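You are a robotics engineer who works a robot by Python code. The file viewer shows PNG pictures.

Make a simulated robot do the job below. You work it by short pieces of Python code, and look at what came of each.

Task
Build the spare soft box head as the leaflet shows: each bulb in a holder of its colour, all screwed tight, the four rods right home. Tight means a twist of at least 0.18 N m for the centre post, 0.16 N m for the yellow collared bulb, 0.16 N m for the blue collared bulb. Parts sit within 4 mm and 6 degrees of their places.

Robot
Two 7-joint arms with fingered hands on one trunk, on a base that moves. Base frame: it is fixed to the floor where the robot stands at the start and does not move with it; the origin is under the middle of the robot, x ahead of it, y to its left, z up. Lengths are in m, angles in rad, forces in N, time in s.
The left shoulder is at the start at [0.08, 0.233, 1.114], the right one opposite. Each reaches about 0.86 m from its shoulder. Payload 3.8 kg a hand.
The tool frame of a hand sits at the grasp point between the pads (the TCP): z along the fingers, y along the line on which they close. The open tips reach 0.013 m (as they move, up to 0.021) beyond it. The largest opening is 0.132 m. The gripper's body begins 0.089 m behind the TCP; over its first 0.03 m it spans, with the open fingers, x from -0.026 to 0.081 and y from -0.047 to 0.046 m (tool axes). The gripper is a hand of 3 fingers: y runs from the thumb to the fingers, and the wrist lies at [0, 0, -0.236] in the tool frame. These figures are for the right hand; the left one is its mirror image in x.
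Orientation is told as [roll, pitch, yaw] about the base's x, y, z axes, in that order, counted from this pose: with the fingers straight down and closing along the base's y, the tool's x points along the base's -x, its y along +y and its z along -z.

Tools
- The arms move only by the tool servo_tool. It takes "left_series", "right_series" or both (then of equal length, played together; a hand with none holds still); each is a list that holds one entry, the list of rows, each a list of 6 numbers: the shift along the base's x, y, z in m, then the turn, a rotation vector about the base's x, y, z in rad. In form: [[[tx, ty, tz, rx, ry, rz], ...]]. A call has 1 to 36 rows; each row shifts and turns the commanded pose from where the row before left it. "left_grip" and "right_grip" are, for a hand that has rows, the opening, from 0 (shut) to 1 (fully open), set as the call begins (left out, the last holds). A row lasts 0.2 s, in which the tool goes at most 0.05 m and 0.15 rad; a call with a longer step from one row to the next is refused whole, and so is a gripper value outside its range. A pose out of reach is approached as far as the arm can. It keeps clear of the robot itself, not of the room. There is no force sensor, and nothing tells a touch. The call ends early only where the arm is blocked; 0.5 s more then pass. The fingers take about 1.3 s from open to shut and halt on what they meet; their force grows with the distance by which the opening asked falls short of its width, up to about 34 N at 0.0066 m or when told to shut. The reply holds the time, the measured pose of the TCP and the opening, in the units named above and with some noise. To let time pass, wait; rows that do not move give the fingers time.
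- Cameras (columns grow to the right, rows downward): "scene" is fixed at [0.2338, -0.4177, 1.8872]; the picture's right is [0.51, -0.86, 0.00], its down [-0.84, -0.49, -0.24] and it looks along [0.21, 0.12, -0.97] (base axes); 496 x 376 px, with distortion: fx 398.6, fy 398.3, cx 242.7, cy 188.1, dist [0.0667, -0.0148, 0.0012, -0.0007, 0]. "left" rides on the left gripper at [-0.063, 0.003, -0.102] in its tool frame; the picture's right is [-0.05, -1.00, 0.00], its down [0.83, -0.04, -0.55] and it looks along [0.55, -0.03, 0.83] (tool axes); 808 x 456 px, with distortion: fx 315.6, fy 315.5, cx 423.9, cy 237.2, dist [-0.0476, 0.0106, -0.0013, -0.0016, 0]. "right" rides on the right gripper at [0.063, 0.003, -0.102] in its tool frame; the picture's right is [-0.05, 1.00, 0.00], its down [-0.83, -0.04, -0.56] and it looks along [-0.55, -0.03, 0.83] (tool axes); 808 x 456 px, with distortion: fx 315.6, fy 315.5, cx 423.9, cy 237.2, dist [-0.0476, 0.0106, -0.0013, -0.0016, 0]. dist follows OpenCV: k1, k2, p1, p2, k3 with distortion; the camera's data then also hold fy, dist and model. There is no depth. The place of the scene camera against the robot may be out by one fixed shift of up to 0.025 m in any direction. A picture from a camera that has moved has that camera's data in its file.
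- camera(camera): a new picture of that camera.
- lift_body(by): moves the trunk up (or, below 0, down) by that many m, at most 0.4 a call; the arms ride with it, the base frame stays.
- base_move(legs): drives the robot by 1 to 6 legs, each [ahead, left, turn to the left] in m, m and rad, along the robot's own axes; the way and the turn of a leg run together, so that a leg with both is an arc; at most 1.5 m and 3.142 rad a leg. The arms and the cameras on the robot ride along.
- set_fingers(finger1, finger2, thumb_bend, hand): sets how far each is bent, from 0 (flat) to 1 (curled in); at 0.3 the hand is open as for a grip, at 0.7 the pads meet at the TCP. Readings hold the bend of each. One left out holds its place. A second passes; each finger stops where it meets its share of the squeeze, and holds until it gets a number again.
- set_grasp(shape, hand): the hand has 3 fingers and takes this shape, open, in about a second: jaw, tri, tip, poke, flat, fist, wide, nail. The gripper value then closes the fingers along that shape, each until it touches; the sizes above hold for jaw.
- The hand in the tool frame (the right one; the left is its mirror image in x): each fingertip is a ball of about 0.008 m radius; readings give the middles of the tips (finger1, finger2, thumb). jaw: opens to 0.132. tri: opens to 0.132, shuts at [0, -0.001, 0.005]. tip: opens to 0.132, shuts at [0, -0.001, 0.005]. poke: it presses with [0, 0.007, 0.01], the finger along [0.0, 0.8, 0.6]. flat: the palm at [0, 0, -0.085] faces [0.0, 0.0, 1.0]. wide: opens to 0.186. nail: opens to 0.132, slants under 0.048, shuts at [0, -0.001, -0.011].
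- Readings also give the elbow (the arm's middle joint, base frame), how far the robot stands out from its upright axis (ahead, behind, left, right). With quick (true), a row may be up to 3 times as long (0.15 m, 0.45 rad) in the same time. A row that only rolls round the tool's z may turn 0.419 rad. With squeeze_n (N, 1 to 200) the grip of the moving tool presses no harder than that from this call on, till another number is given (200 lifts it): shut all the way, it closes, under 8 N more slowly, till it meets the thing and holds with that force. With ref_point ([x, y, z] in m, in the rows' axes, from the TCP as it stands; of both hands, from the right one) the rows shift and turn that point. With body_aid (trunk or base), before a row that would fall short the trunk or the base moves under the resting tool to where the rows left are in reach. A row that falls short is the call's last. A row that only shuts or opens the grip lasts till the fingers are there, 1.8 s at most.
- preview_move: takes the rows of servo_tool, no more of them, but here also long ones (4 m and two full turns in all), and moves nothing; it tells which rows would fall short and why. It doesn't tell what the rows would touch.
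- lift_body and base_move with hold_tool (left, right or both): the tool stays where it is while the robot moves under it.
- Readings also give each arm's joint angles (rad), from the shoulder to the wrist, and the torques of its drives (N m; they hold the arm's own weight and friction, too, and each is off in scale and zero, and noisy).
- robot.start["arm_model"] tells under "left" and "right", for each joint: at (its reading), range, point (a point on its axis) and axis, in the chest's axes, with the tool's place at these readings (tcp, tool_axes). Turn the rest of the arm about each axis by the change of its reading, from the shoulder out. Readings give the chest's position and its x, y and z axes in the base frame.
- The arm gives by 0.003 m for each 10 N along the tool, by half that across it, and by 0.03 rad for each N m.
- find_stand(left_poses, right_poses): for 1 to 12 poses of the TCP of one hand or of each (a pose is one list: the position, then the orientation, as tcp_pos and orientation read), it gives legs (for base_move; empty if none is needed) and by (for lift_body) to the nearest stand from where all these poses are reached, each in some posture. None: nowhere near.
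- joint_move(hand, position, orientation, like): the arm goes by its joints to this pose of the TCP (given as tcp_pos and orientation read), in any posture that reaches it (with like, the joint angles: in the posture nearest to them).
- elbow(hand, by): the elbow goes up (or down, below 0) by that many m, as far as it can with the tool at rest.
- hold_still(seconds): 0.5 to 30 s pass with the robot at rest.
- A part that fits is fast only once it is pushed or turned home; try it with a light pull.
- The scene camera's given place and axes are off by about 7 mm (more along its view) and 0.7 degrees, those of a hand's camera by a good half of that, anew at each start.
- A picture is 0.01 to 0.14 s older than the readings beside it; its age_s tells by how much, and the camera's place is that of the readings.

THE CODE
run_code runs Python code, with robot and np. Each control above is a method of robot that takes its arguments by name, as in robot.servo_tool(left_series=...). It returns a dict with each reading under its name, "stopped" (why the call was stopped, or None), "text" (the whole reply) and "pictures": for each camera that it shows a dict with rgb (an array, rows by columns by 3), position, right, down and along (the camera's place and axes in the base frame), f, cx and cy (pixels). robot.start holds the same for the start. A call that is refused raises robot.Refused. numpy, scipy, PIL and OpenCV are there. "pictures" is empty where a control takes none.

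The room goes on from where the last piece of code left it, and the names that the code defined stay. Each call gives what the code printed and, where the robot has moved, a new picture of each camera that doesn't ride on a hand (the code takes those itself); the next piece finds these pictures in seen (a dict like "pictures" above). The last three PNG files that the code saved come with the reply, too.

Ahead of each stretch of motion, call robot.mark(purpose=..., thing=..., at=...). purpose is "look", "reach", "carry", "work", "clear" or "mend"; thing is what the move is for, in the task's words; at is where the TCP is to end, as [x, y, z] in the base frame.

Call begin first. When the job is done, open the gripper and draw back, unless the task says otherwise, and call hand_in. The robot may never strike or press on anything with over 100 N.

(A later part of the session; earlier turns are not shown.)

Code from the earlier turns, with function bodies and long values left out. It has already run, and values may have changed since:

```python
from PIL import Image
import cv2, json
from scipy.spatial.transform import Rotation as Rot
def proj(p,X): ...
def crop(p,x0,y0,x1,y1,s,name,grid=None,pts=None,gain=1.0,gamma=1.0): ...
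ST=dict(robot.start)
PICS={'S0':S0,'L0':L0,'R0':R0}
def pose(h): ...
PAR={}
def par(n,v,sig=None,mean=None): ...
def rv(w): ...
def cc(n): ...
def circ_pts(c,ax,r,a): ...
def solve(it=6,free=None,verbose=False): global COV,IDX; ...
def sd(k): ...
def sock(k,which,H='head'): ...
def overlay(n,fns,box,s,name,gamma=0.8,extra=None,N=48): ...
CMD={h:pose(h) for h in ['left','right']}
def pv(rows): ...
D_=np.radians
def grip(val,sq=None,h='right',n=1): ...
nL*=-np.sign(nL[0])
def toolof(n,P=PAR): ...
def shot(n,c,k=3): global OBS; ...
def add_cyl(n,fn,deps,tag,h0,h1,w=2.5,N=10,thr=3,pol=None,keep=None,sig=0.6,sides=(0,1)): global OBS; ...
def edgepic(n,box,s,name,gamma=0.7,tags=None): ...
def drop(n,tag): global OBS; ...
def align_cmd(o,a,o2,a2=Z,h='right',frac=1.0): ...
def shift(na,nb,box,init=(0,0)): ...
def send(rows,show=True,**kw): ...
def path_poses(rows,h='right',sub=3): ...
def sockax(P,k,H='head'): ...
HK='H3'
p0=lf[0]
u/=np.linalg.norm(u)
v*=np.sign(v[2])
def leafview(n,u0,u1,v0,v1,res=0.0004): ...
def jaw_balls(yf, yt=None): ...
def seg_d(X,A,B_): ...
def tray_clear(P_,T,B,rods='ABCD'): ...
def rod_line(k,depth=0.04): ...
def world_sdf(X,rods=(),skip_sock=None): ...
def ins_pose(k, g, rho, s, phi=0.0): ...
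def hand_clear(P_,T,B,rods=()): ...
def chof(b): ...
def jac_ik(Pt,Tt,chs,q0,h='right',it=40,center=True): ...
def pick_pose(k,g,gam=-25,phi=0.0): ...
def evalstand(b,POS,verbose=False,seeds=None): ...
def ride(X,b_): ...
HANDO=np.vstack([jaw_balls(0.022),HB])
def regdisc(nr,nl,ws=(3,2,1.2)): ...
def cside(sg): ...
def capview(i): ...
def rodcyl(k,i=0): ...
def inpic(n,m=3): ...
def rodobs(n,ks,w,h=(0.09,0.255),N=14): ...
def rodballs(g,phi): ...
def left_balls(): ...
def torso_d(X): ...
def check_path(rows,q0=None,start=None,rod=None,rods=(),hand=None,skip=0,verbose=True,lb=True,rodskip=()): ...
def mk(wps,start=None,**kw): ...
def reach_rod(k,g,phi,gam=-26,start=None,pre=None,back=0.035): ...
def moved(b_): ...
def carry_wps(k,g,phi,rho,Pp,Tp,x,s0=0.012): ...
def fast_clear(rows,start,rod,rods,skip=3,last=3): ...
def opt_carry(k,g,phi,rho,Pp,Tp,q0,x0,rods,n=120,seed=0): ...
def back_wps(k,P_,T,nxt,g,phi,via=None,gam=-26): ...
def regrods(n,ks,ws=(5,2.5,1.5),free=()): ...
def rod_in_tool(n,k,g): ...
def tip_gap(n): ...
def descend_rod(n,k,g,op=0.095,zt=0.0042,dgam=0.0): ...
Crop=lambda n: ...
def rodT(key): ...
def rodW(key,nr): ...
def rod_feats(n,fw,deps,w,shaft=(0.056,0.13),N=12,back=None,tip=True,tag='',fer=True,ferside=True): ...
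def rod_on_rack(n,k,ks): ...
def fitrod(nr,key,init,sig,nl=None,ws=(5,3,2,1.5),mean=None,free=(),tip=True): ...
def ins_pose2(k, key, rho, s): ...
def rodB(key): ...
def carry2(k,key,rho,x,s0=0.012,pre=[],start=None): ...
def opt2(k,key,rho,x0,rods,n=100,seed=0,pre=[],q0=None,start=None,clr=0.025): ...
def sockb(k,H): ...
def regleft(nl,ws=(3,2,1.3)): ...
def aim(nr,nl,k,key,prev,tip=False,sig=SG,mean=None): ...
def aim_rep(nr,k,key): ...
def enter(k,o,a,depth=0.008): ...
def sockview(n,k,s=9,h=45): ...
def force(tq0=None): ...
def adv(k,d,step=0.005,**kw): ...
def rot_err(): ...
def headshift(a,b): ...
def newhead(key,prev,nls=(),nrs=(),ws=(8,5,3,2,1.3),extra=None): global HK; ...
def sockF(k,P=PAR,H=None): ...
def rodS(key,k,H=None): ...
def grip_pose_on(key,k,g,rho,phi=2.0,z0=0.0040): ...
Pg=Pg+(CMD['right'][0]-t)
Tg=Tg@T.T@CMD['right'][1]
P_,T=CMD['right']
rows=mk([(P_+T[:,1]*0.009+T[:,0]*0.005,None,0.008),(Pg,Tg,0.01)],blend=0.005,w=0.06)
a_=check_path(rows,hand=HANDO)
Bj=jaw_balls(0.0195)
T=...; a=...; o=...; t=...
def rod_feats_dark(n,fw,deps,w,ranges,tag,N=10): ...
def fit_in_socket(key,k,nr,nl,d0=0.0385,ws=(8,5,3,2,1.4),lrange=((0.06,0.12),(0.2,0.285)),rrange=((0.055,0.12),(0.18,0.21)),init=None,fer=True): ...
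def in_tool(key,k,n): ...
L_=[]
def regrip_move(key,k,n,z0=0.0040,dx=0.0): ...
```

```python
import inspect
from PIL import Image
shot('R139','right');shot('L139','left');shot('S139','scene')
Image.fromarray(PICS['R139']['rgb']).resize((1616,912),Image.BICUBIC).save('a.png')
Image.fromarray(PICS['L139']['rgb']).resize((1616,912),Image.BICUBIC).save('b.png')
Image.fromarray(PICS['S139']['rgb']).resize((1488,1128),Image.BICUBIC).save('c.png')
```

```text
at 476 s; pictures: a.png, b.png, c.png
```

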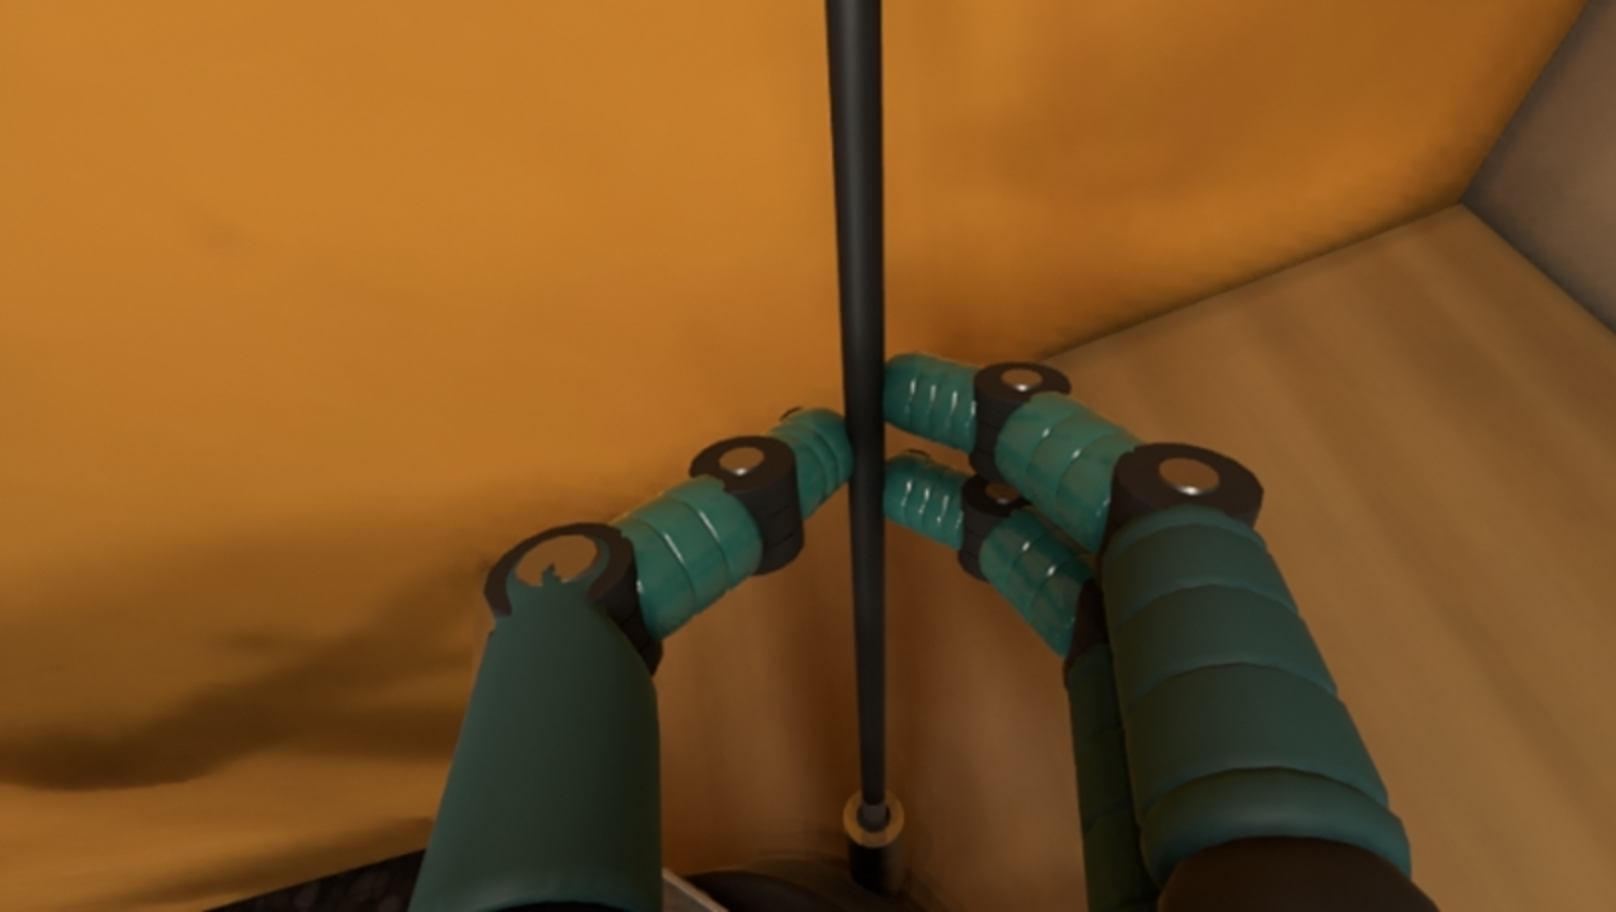

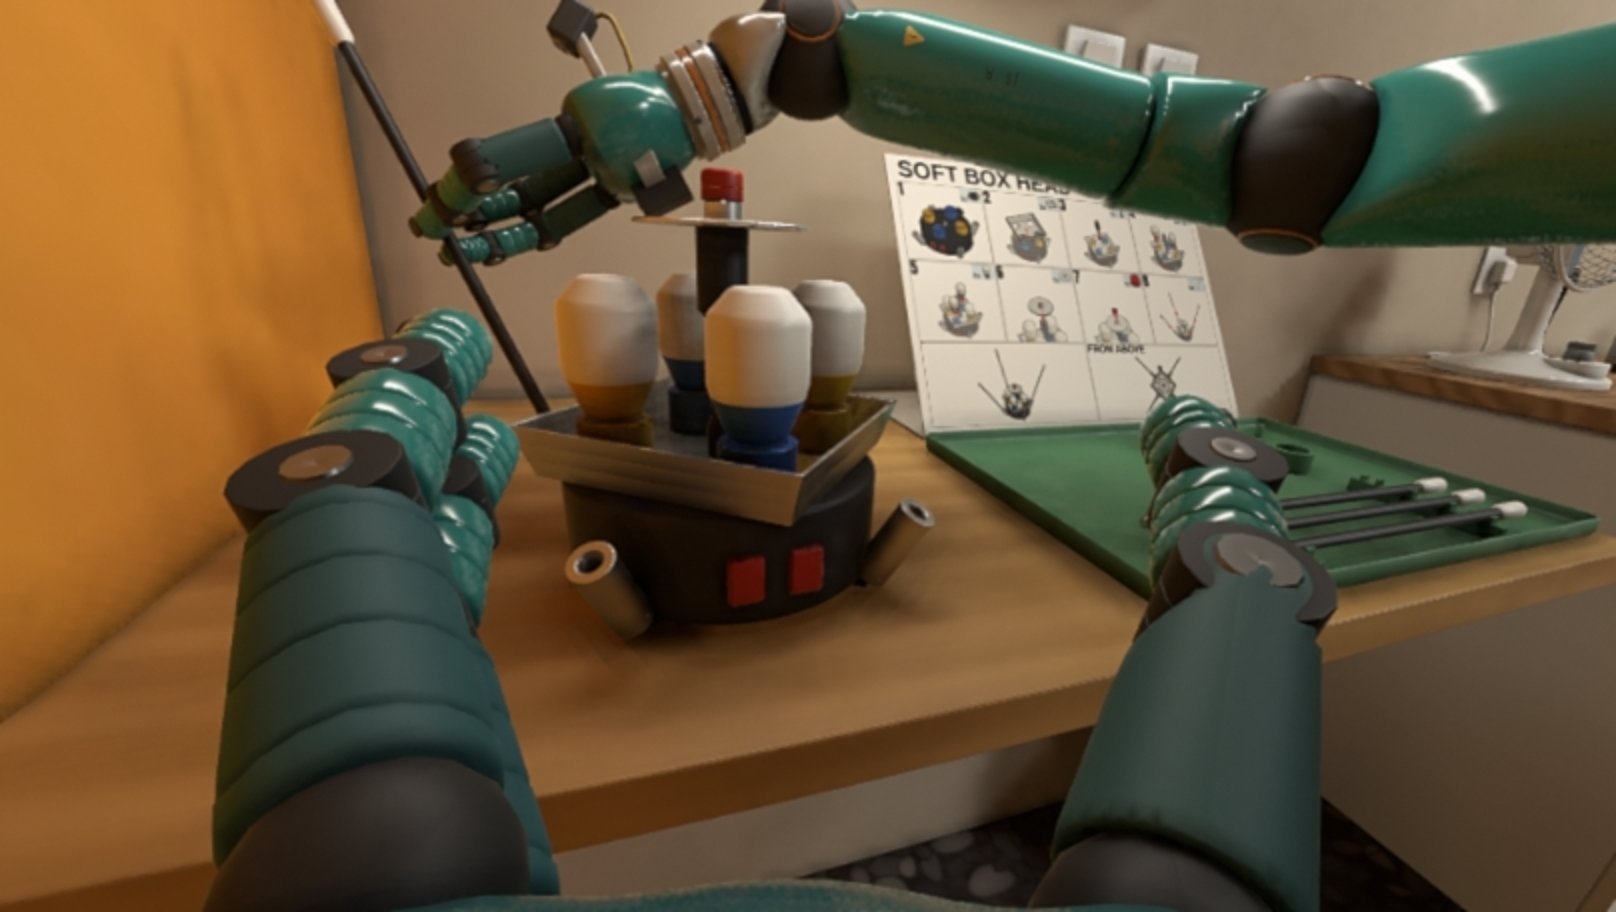

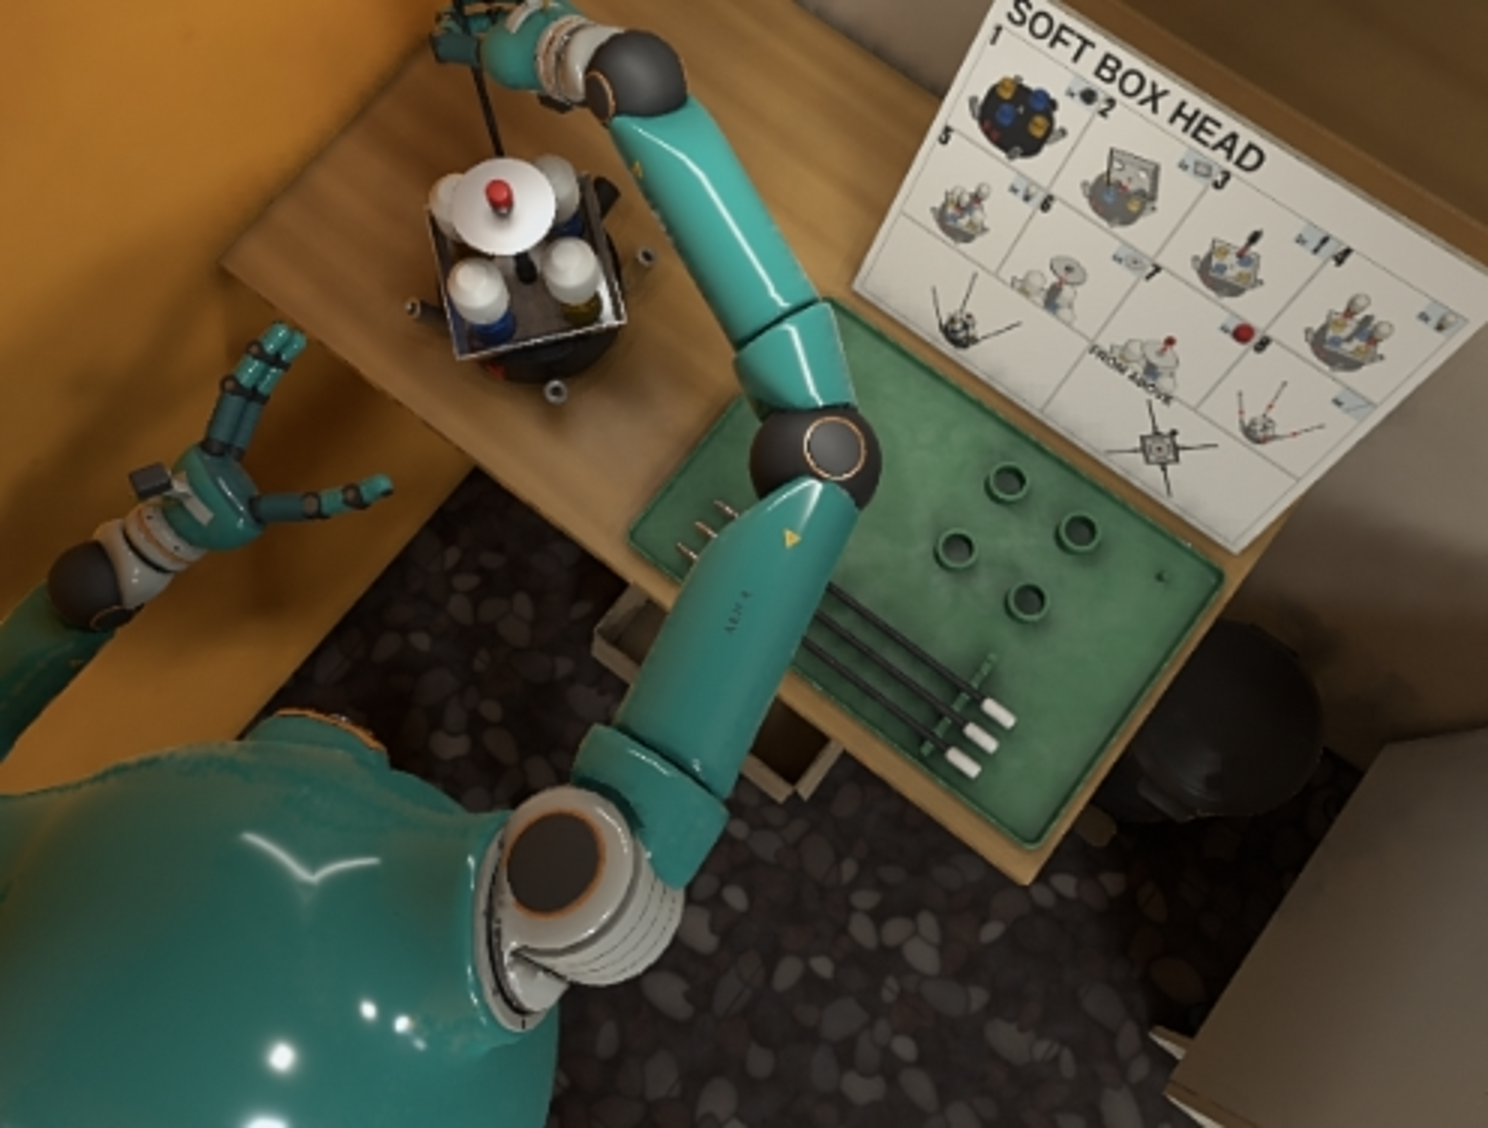

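```python
print(PAR['s136'],pose('right'),CMD['right'],ST['right_fingertips'])
```

```text
[ 0.03897833  0.00071052  0.00016708  0.03422336 -0.00383919] (array([0.6986, 0.1234, 1.0218]), array([[ 0.36613028,  0.91194071,  0.18523705],
       [ 0.37517052, -0.32682113,  0.86743013],
       [ 0.85158423, -0.24809696, -0.46179238]])) (array([0.69837383, 0.1225114 , 1.02184434]), array([[ 0.36343733,  0.91329471,  0.18386431],
       [ 0.37393905, -0.32377333,  0.86910322],
       [ 0.85327774, -0.24711051, -0.45918787]])) [[0.0114, 0.0107, 0.0054], [-0.0121, 0.0088, 0.0052], [-0.0005, -0.0094, 0.0035]]
at 476 s; pictures: none, as the robot has not moved
```

```python
idx=140
fit_in_socket('s139',0,'R139','L139',init=[0.035,0.0007,0.0002,0.03,0],d0=0.035,lrange=((0.08,0.15),(0.21,0.285)),rrange=((0.055,0.14),(0.21,0.24)))
in_tool('s139',0,'R139');print(tip_gap('R139'))
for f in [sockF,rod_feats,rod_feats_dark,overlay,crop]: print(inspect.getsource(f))
```

```text
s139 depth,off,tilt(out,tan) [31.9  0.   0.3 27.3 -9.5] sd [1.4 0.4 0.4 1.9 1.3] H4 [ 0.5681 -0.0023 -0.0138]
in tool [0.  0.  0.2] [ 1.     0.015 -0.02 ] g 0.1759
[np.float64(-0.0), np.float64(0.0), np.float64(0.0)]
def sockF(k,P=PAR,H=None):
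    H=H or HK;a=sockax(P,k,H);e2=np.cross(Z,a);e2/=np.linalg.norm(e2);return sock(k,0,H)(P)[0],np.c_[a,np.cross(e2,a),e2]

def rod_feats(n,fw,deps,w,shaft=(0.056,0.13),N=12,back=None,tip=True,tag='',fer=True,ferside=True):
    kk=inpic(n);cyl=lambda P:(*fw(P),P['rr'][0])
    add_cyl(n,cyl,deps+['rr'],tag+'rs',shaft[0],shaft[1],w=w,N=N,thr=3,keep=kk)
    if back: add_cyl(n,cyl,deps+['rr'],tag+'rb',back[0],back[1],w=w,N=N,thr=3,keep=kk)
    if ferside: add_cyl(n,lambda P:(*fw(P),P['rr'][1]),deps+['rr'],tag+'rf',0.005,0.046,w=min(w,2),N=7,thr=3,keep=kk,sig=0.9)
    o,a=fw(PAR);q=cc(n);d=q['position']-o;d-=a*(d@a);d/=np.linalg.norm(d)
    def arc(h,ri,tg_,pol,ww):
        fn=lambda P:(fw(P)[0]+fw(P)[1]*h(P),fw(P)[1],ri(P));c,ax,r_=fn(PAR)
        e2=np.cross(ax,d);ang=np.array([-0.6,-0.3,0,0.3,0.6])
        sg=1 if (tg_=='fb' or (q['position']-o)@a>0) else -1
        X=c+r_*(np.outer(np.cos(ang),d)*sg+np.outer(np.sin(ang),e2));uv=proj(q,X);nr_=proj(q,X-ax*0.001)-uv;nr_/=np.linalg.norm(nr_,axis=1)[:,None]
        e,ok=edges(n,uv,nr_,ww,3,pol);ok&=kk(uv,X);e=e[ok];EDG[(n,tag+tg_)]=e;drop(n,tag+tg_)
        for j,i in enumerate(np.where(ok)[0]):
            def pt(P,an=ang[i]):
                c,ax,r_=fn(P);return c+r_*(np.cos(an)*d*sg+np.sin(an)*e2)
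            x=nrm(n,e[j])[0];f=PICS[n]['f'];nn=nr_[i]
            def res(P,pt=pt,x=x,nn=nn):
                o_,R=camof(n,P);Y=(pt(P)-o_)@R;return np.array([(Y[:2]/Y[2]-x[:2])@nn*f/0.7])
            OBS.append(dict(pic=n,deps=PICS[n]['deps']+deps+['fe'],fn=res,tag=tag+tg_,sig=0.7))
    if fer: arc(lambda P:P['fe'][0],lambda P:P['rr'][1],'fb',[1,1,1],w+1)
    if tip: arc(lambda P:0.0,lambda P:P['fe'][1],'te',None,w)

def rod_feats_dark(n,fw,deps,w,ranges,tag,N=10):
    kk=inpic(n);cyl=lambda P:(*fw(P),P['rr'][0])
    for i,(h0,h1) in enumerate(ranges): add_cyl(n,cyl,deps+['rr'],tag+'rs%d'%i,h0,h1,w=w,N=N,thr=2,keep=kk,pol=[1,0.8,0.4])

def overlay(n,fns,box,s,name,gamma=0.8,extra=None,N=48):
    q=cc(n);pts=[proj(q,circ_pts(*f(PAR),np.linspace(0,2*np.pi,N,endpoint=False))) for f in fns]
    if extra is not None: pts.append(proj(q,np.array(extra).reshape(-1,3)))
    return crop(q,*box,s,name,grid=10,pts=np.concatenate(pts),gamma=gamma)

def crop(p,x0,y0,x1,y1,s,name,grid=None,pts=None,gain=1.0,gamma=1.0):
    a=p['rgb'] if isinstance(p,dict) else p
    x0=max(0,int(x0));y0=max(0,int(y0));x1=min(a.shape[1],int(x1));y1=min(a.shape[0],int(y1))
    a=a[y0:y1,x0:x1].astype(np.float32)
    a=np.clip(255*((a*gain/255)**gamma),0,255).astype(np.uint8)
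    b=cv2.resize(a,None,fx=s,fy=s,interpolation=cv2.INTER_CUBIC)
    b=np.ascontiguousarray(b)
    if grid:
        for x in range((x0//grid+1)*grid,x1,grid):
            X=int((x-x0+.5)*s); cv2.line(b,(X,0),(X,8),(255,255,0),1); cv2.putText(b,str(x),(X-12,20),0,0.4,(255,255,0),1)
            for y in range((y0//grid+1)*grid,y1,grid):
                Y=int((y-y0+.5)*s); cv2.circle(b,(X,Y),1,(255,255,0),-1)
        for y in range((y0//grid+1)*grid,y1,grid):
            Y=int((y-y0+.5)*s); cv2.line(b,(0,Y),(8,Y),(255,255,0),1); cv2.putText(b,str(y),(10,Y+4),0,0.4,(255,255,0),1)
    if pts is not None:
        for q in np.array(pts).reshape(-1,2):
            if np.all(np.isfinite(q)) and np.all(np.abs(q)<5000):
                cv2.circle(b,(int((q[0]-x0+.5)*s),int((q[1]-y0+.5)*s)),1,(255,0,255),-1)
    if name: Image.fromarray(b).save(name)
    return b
at 476 s; pictures: none, as the robot has not moved
```

```python
print(PAR['pic_R139'],PAR['pic_L139'],PAR['pic_R136'],PAR['pic_L136'])
for n in ['R136','R137','R138','R139']: print(n,toolof(n)[0].round(4))
ims=[sockview(n,0) for n in ['R136','R138','R139']]
Image.fromarray(np.concatenate(ims,1)).save('a.png')
Image.fromarray(np.concatenate([crop(PICS[n],370,150,500,290,6,None,grid=10,gamma=0.7) for n in ['R137','R139']],1)).save('b.png')
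Image.fromarray(np.concatenate([crop(PICS[n],140,0,300,220,5,None,grid=10,gamma=0.7) for n in ['L136','L139']],1)).save('c.png')
```

```text
[ 3.31666442e-05  4.04338361e-04 -7.27099228e-04  5.41931287e-04
  6.32238896e-04 -1.48357289e-03] [ 0.00042686 -0.0002168  -0.00010762  0.00101916 -0.00048329 -0.00014881] [ 0.00112904  0.00089061 -0.00022199 -0.0008022   0.00145166  0.00062004] [-9.35611042e-06 -4.30113033e-05 -3.05327955e-04  1.45008380e-03
 -8.82250174e-04 -3.31262777e-04]
R136 [0.6942 0.1166 1.0216]
R137 [0.6982 0.1208 1.0181]
R138 [0.6991 0.1242 1.021 ]
R139 [0.6991 0.1235 1.0214]
at 476 s; pictures: b.png, c.png
```

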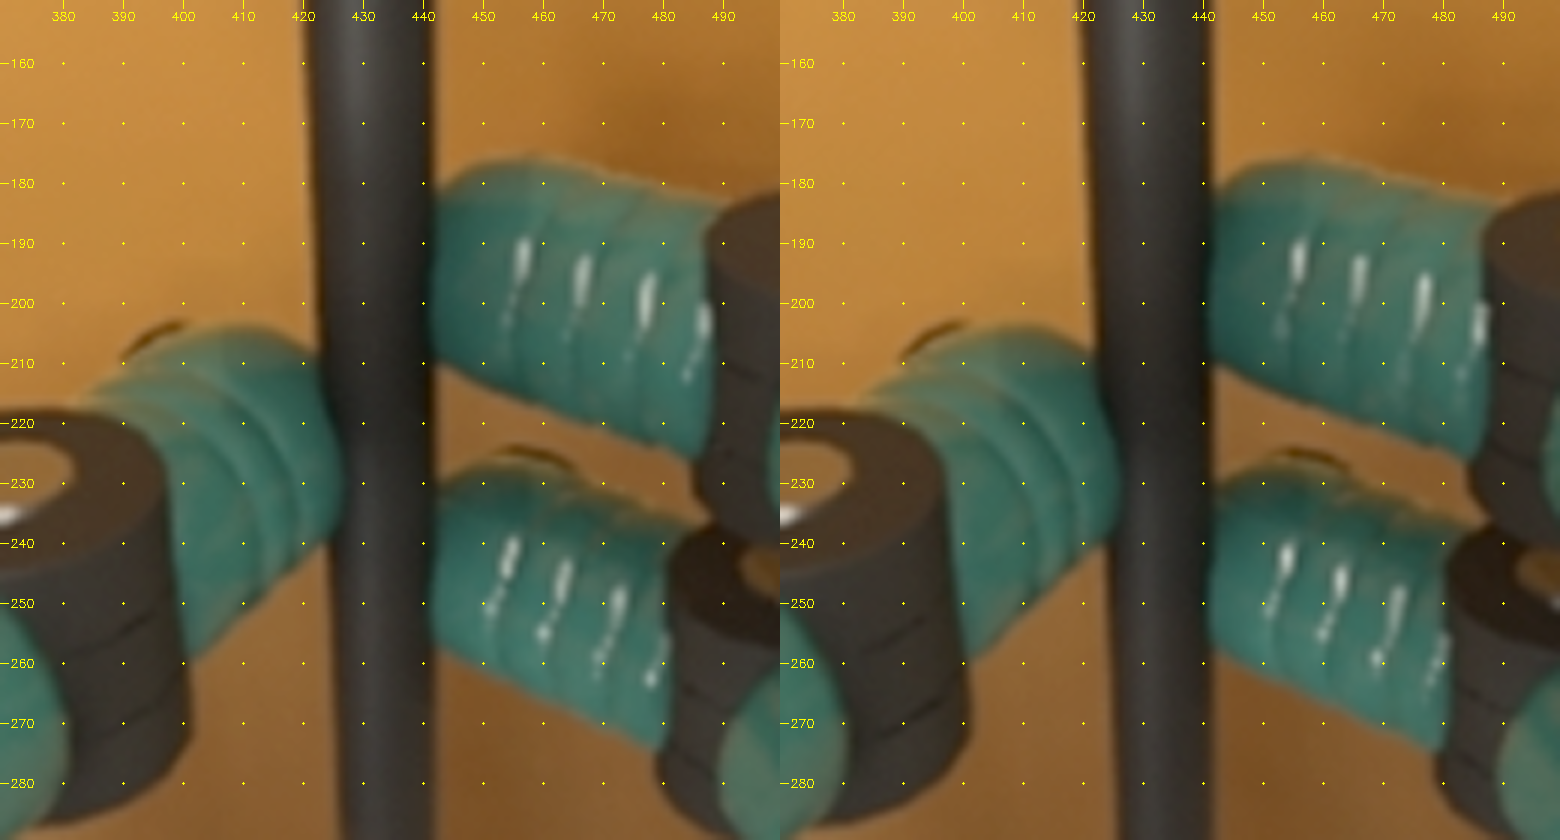

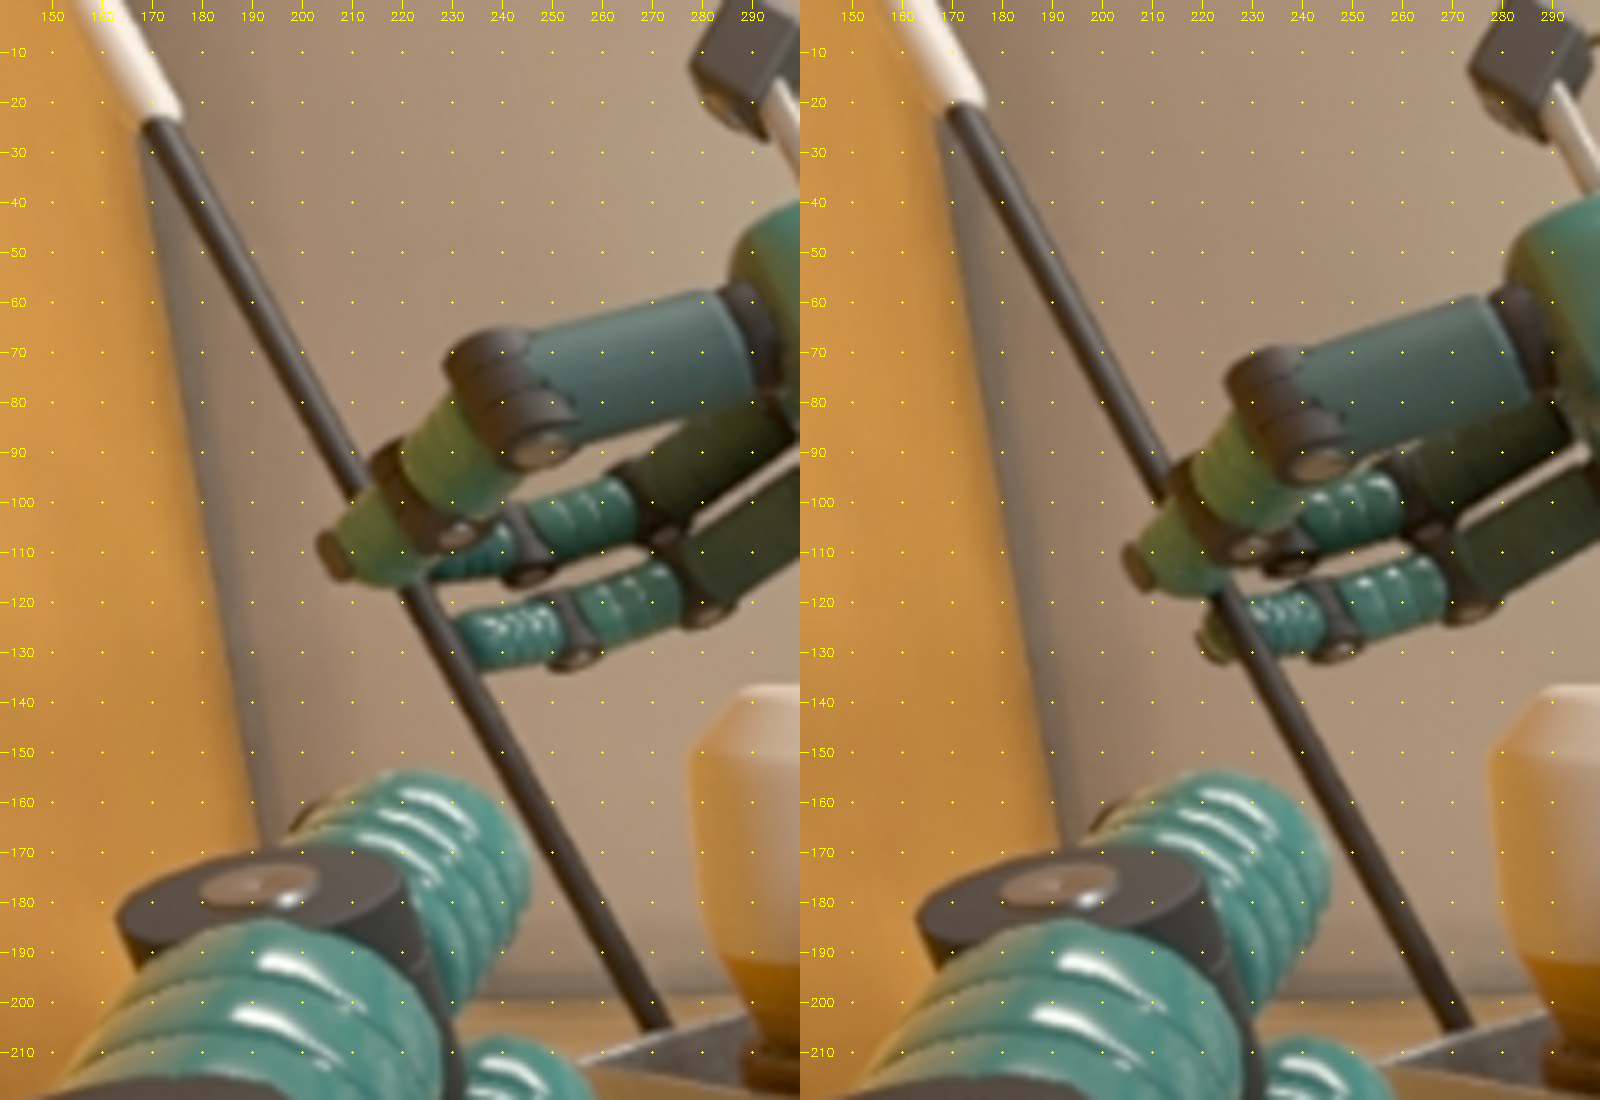

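```python
t,T=toolof('R139');q=cc('L139')
tips=np.array(ST['right_fingertips']);pts=[]
for tp in tips:
    c=t+T@tp;d=c-q['position'];d/=np.linalg.norm(d);pts.append(proj(q,circ_pts(c,d,0.008,np.linspace(0,2*np.pi,30))))
o,a=rodS('s139',0)(PAR);pts.append(proj(q,o+np.outer(np.linspace(0.08,0.3,40),a)))
pts.append(proj(q,t+np.outer(np.linspace(-0.03,0.03,30),T[:,0])+T[:,2]*0.004))
crop(PICS['L139'],180,70,280,160,12,'a.png',grid=10,pts=np.concatenate(pts),gamma=0.7)
edgepic('R139',(380,0,500,456),2,'b.png')
print(q['position'],T.T@(t-q['position']))
```

```text
[0.25282547 0.08979089 1.02013964] [0.17751679 0.39546154 0.1112605 ]
at 476 s; pictures: a.png, b.png
```

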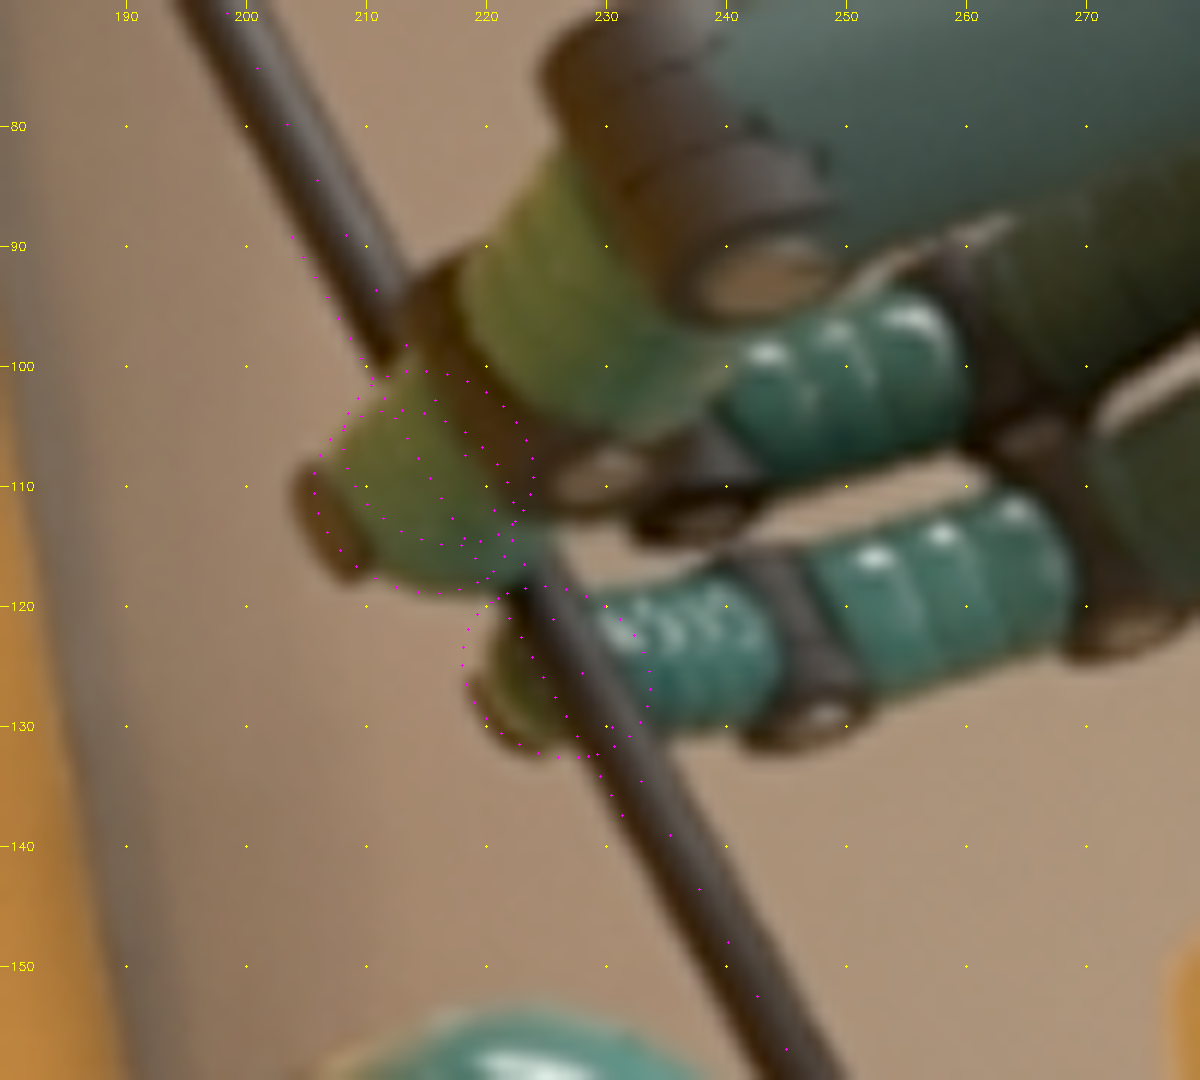

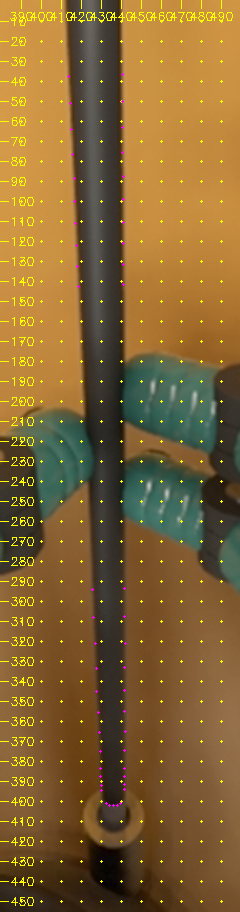

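```python
from scipy.ndimage import map_coordinates
def rodline(n,rows=(40,60,80,150,170,190)):
    im=cv2.GaussianBlur(PICS[n]['rgb'].astype(np.float32).sum(2),(0,0),0.6);out=[]
    for y in rows:
        xc=171+(y-22)*(271-171)/(205-22);xs=np.arange(xc-12,xc+12,0.05)
        v_=np.mean([map_coordinates(im,[np.full_like(xs,y+dy),xs+dy*0.546],order=1) for dy in range(-4,5)],0);g=np.gradient(cv2.GaussianBlur(v_[None],(0,0),8)[0])
        out.append(round((xs[np.argmin(g)]+xs[np.argmax(g)])/2,2))
    return out
def whitepos(n):
    im=cv2.GaussianBlur(PICS[n]['rgb'].astype(np.float32).sum(2),(0,0),0.6);ys=np.arange(8,40,0.05);rl=rodline(n,(40,60));xs=rl[0]+(ys-40)*(rl[1]-rl[0])/20
    v_=np.mean([map_coordinates(im,[ys,xs+dx],order=1) for dx in (-1,0,1)],0);g=np.gradient(cv2.GaussianBlur(v_[None],(0,0),8)[0]);return round(ys[np.argmin(g)],2)
for i in range(130,140):
    n='L%d'%i
    try: print(n,[float(x) for x in rodline(n)],whitepos(n),toolof('R%d'%i)[0].round(4))
    except Exception as e: print(n,e)
in_tool('s136',0,'R137');in_tool('s136',0,'R139')
```

```text
L130 [171.39, 195.34, 195.67, 233.22, 246.77, 255.15] 34.2 [0.6915 0.1369 1.0387]
L131 [173.06, 184.04, 204.94, 232.85, 246.47, 254.88] 16.65 [0.6843 0.1291 1.021 ]
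L132 [174.11, 184.77, 197.29, 234.3, 247.25, 255.68] 11.65 [0.6811 0.1255 1.0127]
L133 [174.51, 185.12, 197.64, 234.52, 247.37, 255.88] 11.3 [0.6801 0.1257 1.0122]
L134 [188.21, 198.19, 208.17, 245.05, 254.92, 265.03] 11.6 [0.6782 0.1231 0.9999]
L135 [182.89, 193.34, 203.87, 238.07, 253.0, 263.65] 19.2 [0.6762 0.121  0.9992]
L136 [177.84, 188.84, 199.89, 240.3, 251.4, 262.55] 23.5 [0.6942 0.1166 1.0216]
L137 [179.86, 190.67, 201.52, 241.27, 252.12, 263.1] 23.3 [0.6982 0.1208 1.0181]
L138 [179.94, 190.72, 201.54, 241.25, 252.1, 263.05] 20.65 [0.6991 0.1242 1.021 ]
L139 [179.94, 190.72, 201.54, 241.25, 252.1, 263.05] 20.65 [0.6991 0.1235 1.0214]
in tool [ 0.  -0.7  3. ] [ 1.     0.015 -0.009] g 0.1788
in tool [0.  0.2 2. ] [ 1.     0.013 -0.012] g 0.1829
at 476 s; pictures: none, as the robot has not moved
```

```python
P_,T=pose('right');ak=sockax(PAR,0,HK)
robot.mark(purpose='mend',thing='rod',at=(P_-ak*0.004-T[:,2]*0.002).round(4).tolist())
r=send({'right':mk([(CMD['right'][0]-ak*0.004,None,0.005)])},show=False)
r=send({'right':mk([(CMD['right'][0]-T[:,2]*0.002,None,0.001)])},right_grip=0.1)
print(ST['right_fingertips'])
nr,nl='R%d'%idx,'L%d'%idx;idx+=1;shot(nr,'right');shot(nl,'left')
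print(nl,[float(x) for x in rodline(nl)],whitepos(nl))
fit_in_socket('s140',0,nr,nl,init=[0.039,0.0007,0.0002,0.03,0],d0=0.039,lrange=((0.08,0.15),(0.21,0.285)),rrange=((0.055,0.14),(0.21,0.24)))
in_tool('s140',0,nr);in_tool('s136',0,nr)
t,T=toolof(nr);q=cc(nl);pts=[]
for tp in np.array(ST['right_fingertips']):
    c=t+T@tp;d=c-q['position'];d/=np.linalg.norm(d);pts.append(proj(q,circ_pts(c,d,0.008,np.linspace(0,2*np.pi,30))))
pts.append(proj(q,t+np.outer(np.linspace(-0.03,0.03,30),T[:,0])+T[:,2]*0.0044))
crop(PICS[nl],180,70,280,160,12,'a.png',grid=10,pts=np.concatenate(pts),gamma=0.7);crop(PICS[nr],370,150,500,290,6,'b.png',grid=10,gamma=0.7);None
```

```text
t478.1 right n=3 [0.6966 0.1211 1.0181] [-0.494, 1.02, -2.343] err mm [ 0.   1.7 -1.2] mrad [-1.  2. -1.] w 0.0126 elb [0.4909, -0.3278, 1.0798] 
   q [1.703, 0.901, -0.935, 1.161, -1.363, 0.712, -1.716] tq [19.28, 5.24, 7.66, 0.54, 0.33, -0.8, -0.01] chest [0.0172, -0.1538, 1.0984]
[[0.0122, 0.0139, 0.005], [-0.0125, 0.014, 0.0062], [-0.0012, -0.0155, 0.0038]]
L140 [177.69, 188.72, 199.77, 240.27, 251.35, 262.55] 23.5
s140 depth,off,tilt(out,tan) [36.   0.2 -0.1 31.3 -1.5] sd [1.3 0.4 0.4 1.9 1.3] H4 [ 0.5681 -0.0023 -0.0137]
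in tool [ 0.  -0.4  2.8] [ 1.     0.011 -0.012] g 0.1759
in tool [0.  0.  3.6] [ 1.     0.014 -0.011] g 0.1789
at 478 s; pictures: scene, a.png, b.png
```

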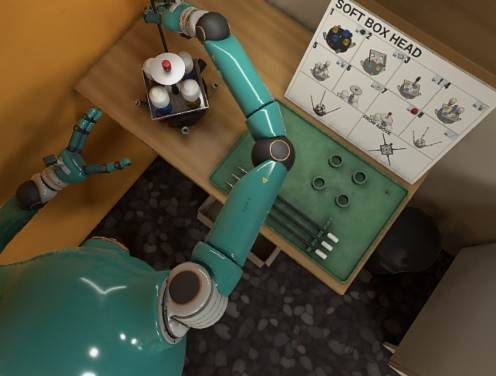

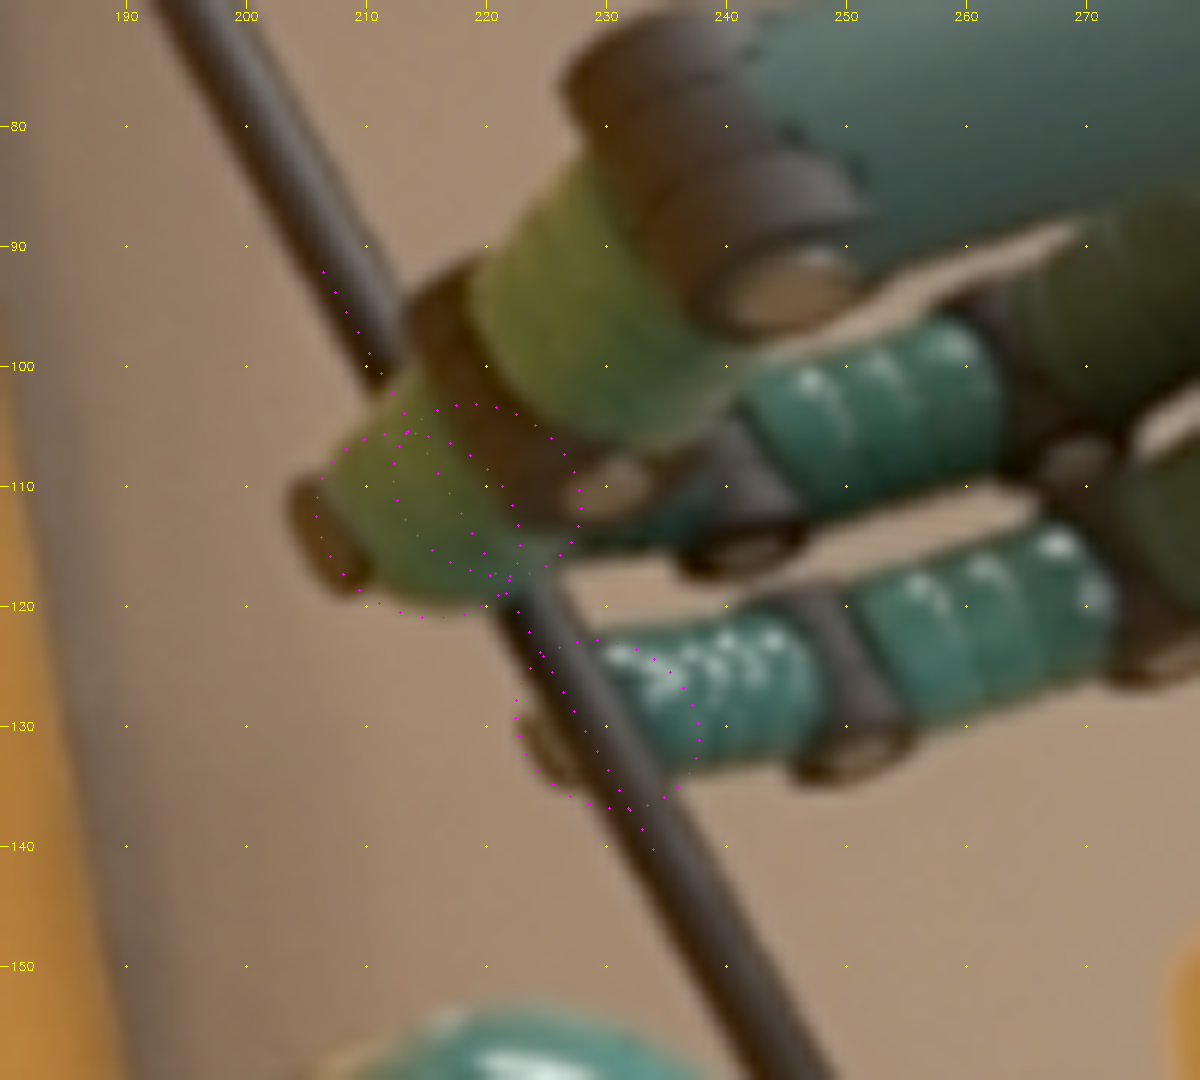

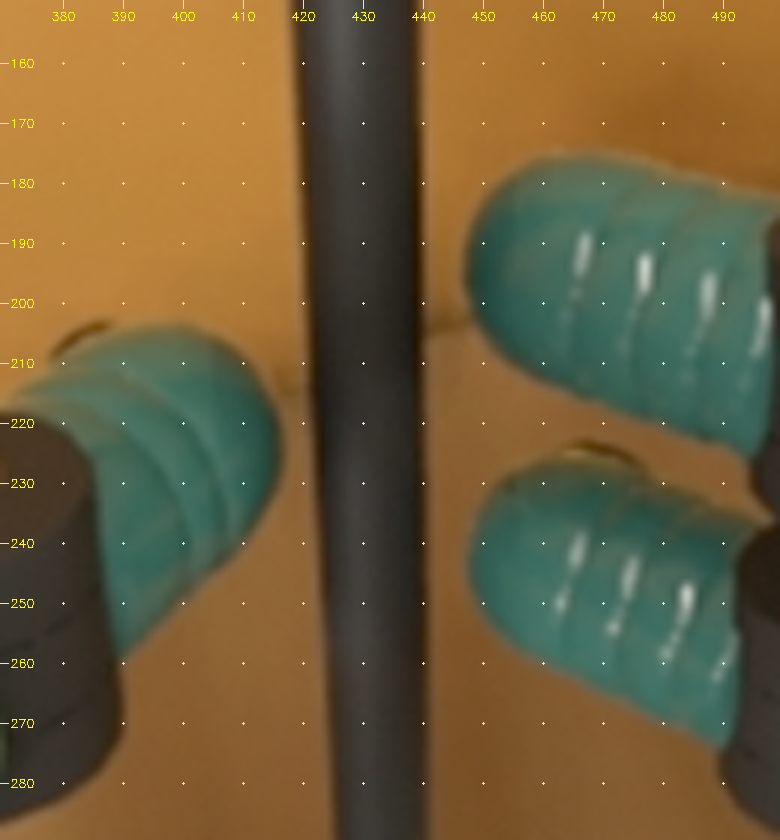

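```python
robot.mark(purpose='work',thing='rod',at=(pose('right')[0]-ak*0.012).round(4).tolist())
grip(0.0,200,n=2)
def look(k=0,key=None,fit=True,d0=0.039):
    global idx
    nr,nl='R%d'%idx,'L%d'%idx;idx+=1;shot(nr,'right');shot(nl,'left')
    print(nl,[float(x) for x in rodline(nl)],whitepos(nl),'tool',toolof(nr)[0].round(4))
    return nr,nl
nr,nl=look()
M,Fm=sockF(0)
o,a=rodS('s136',0)(PAR)
P1,T1=align_cmd(o,a,M-ak*0.039,ak)
print((P1-CMD['right'][0])*1000,Rot.from_matrix(T1@CMD['right'][1].T).as_rotvec()*1000)
crop(PICS[nr],370,150,500,290,6,'b.png',grid=10,gamma=0.7);None
```

```text
t479.4 right n=2 [0.6966 0.1203 1.0197] [-0.494, 1.02, -2.345] err mm [0.  0.9 0.4] mrad [-1.  2. -3.] w 0.0057 elb [0.4916, -0.3324, 1.0805] 
   q [1.702, 0.902, -0.937, 1.168, -1.365, 0.71, -1.712] tq [18.53, 5.0, 7.3, 0.65, 0.29, -0.56, -0.01] chest [0.0172, -0.1537, 1.0985]
   tips [[0.0121, 0.0089, 0.0053], [-0.012, 0.0096, 0.0044], [0.0, -0.0083, 0.0033]] [0.7, 0.7, 0.68]
L141 [179.79, 190.62, 201.47, 241.35, 252.22, 263.2] 22.3 tool [0.6966 0.1199 1.0202]
[-3.71583771 -3.10081392  2.62461781] [ 21.46451447 -26.84610712   1.88691637]
at 479 s; pictures: scene, b.png
```

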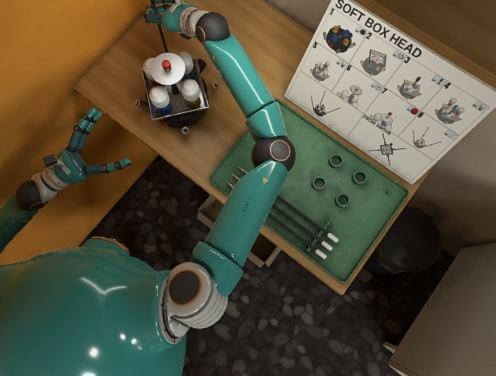

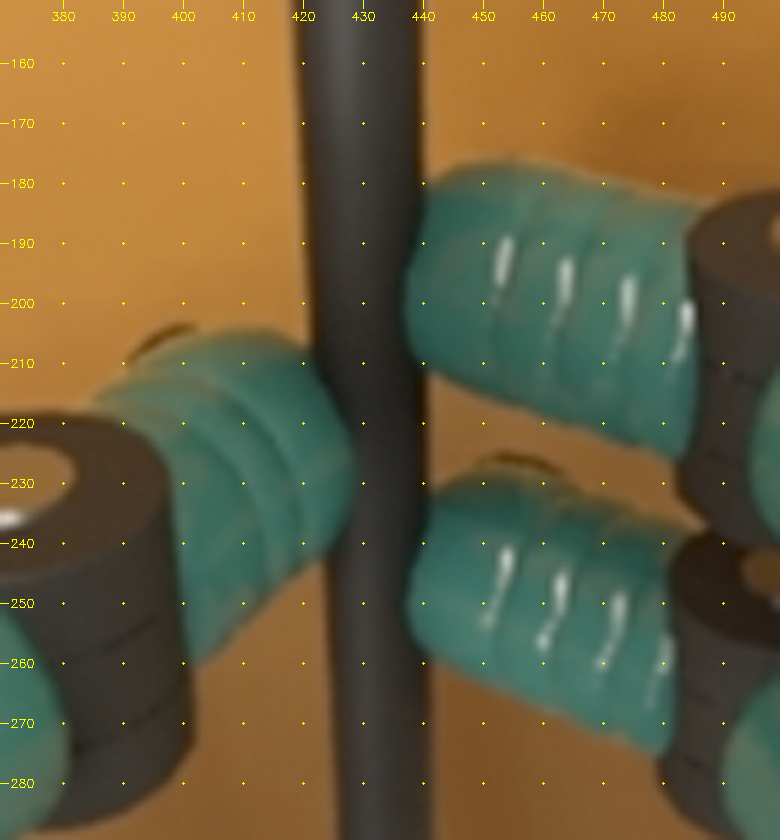

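```python
TQ0=np.array(ST['right_joint torques'])
P1,T1=align_cmd(o,a,M-ak*0.039,ak,frac=0.3)
o2=o+(M-ak*0.039-o)*0.3
P1,T1=align_cmd(o,a,o2,ak,frac=0.3)
r=send({'right':mk([(P1-ak*0.008,T1,0.004)])},show=False)
def rep(k):
    ak=sockax(PAR,k,HK);P_,T=pose('right');F=force();e=P_-CMD['right'][0]
    print('t',ST['time_s'],'F axial',round(F@ak,1),'F tool yz',(T.T@F)[1:].round(1),'lag mm',round(e@ak*1000,1),'lat',((T.T@e)[1:]*1000).round(1),'rot',(T.T@Rot.from_matrix(T@CMD['right'][1].T).as_rotvec()*1000).round(0),'w',ST['right_gripper_width'],ST['right_fingertips'])
rep(0);nr,nl=look()
Image.fromarray(np.concatenate([crop(PICS[n],370,150,500,456,3,None,grid=10,gamma=0.7) for n in ['R141',nr]],1)).save('b.png')
```

```text
t 480.6 F axial 12.4 F tool yz [-0.1  0.6] lag mm 7.2 lat [-1.5 -0.8] rot [-1. 11. -1.] w 0.0057 [[0.0121, 0.0089, 0.0053], [-0.012, 0.0096, 0.0044], [0.0, -0.0083, 0.0033]]
L142 [182.59, 193.19, 205.72, 242.77, 253.45, 264.18] 19.4 tool [0.6945 0.1181 1.0199]
at 481 s; pictures: scene, b.png
```

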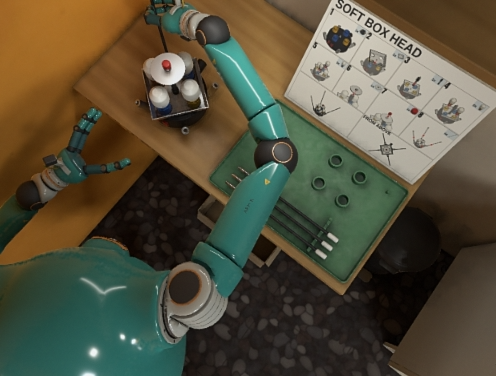

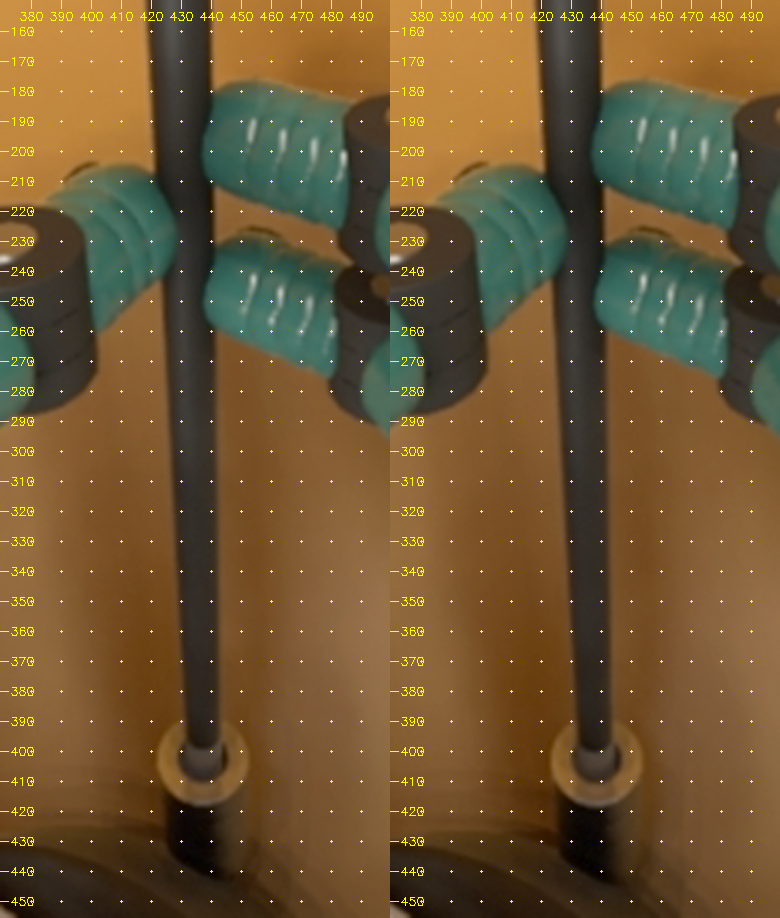

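```python
adv(0,0.005,0.003);rep(0);nr,nl=look()
print(headshift('L141',nl))
Image.fromarray(np.concatenate([crop(PICS[n],370,150,500,456,3,None,grid=10,gamma=0.7) for n in ['R142',nr]],1)).save('b.png')
```

```text
t 481.5 adv 0.005 F axial 18.9 F tool yz [-0.6  0. ] lag mm 12.1 lat [-3.1 -1.5] w 0.0057 [[0.0121, 0.0089, 0.0053], [-0.012, 0.0096, 0.0044], [0.0, -0.0083, 0.0033]] None
t 481.5 F axial 18.9 F tool yz [-0.6  0. ] lag mm 12.1 lat [-3.1 -1.5] rot [-2. 18. -2.] w 0.0057 [[0.0121, 0.0089, 0.0053], [-0.012, 0.0096, 0.0044], [0.0, -0.0083, 0.0033]]
L143 [184.01, 194.47, 204.92, 243.37, 253.9, 264.45] 17.7 tool [0.694  0.117  1.0213]
(array([0.19, 0.07]), array([-0.03, -0.13]), array([-0.05,  0.08]))
at 482 s; pictures: scene, b.png
```

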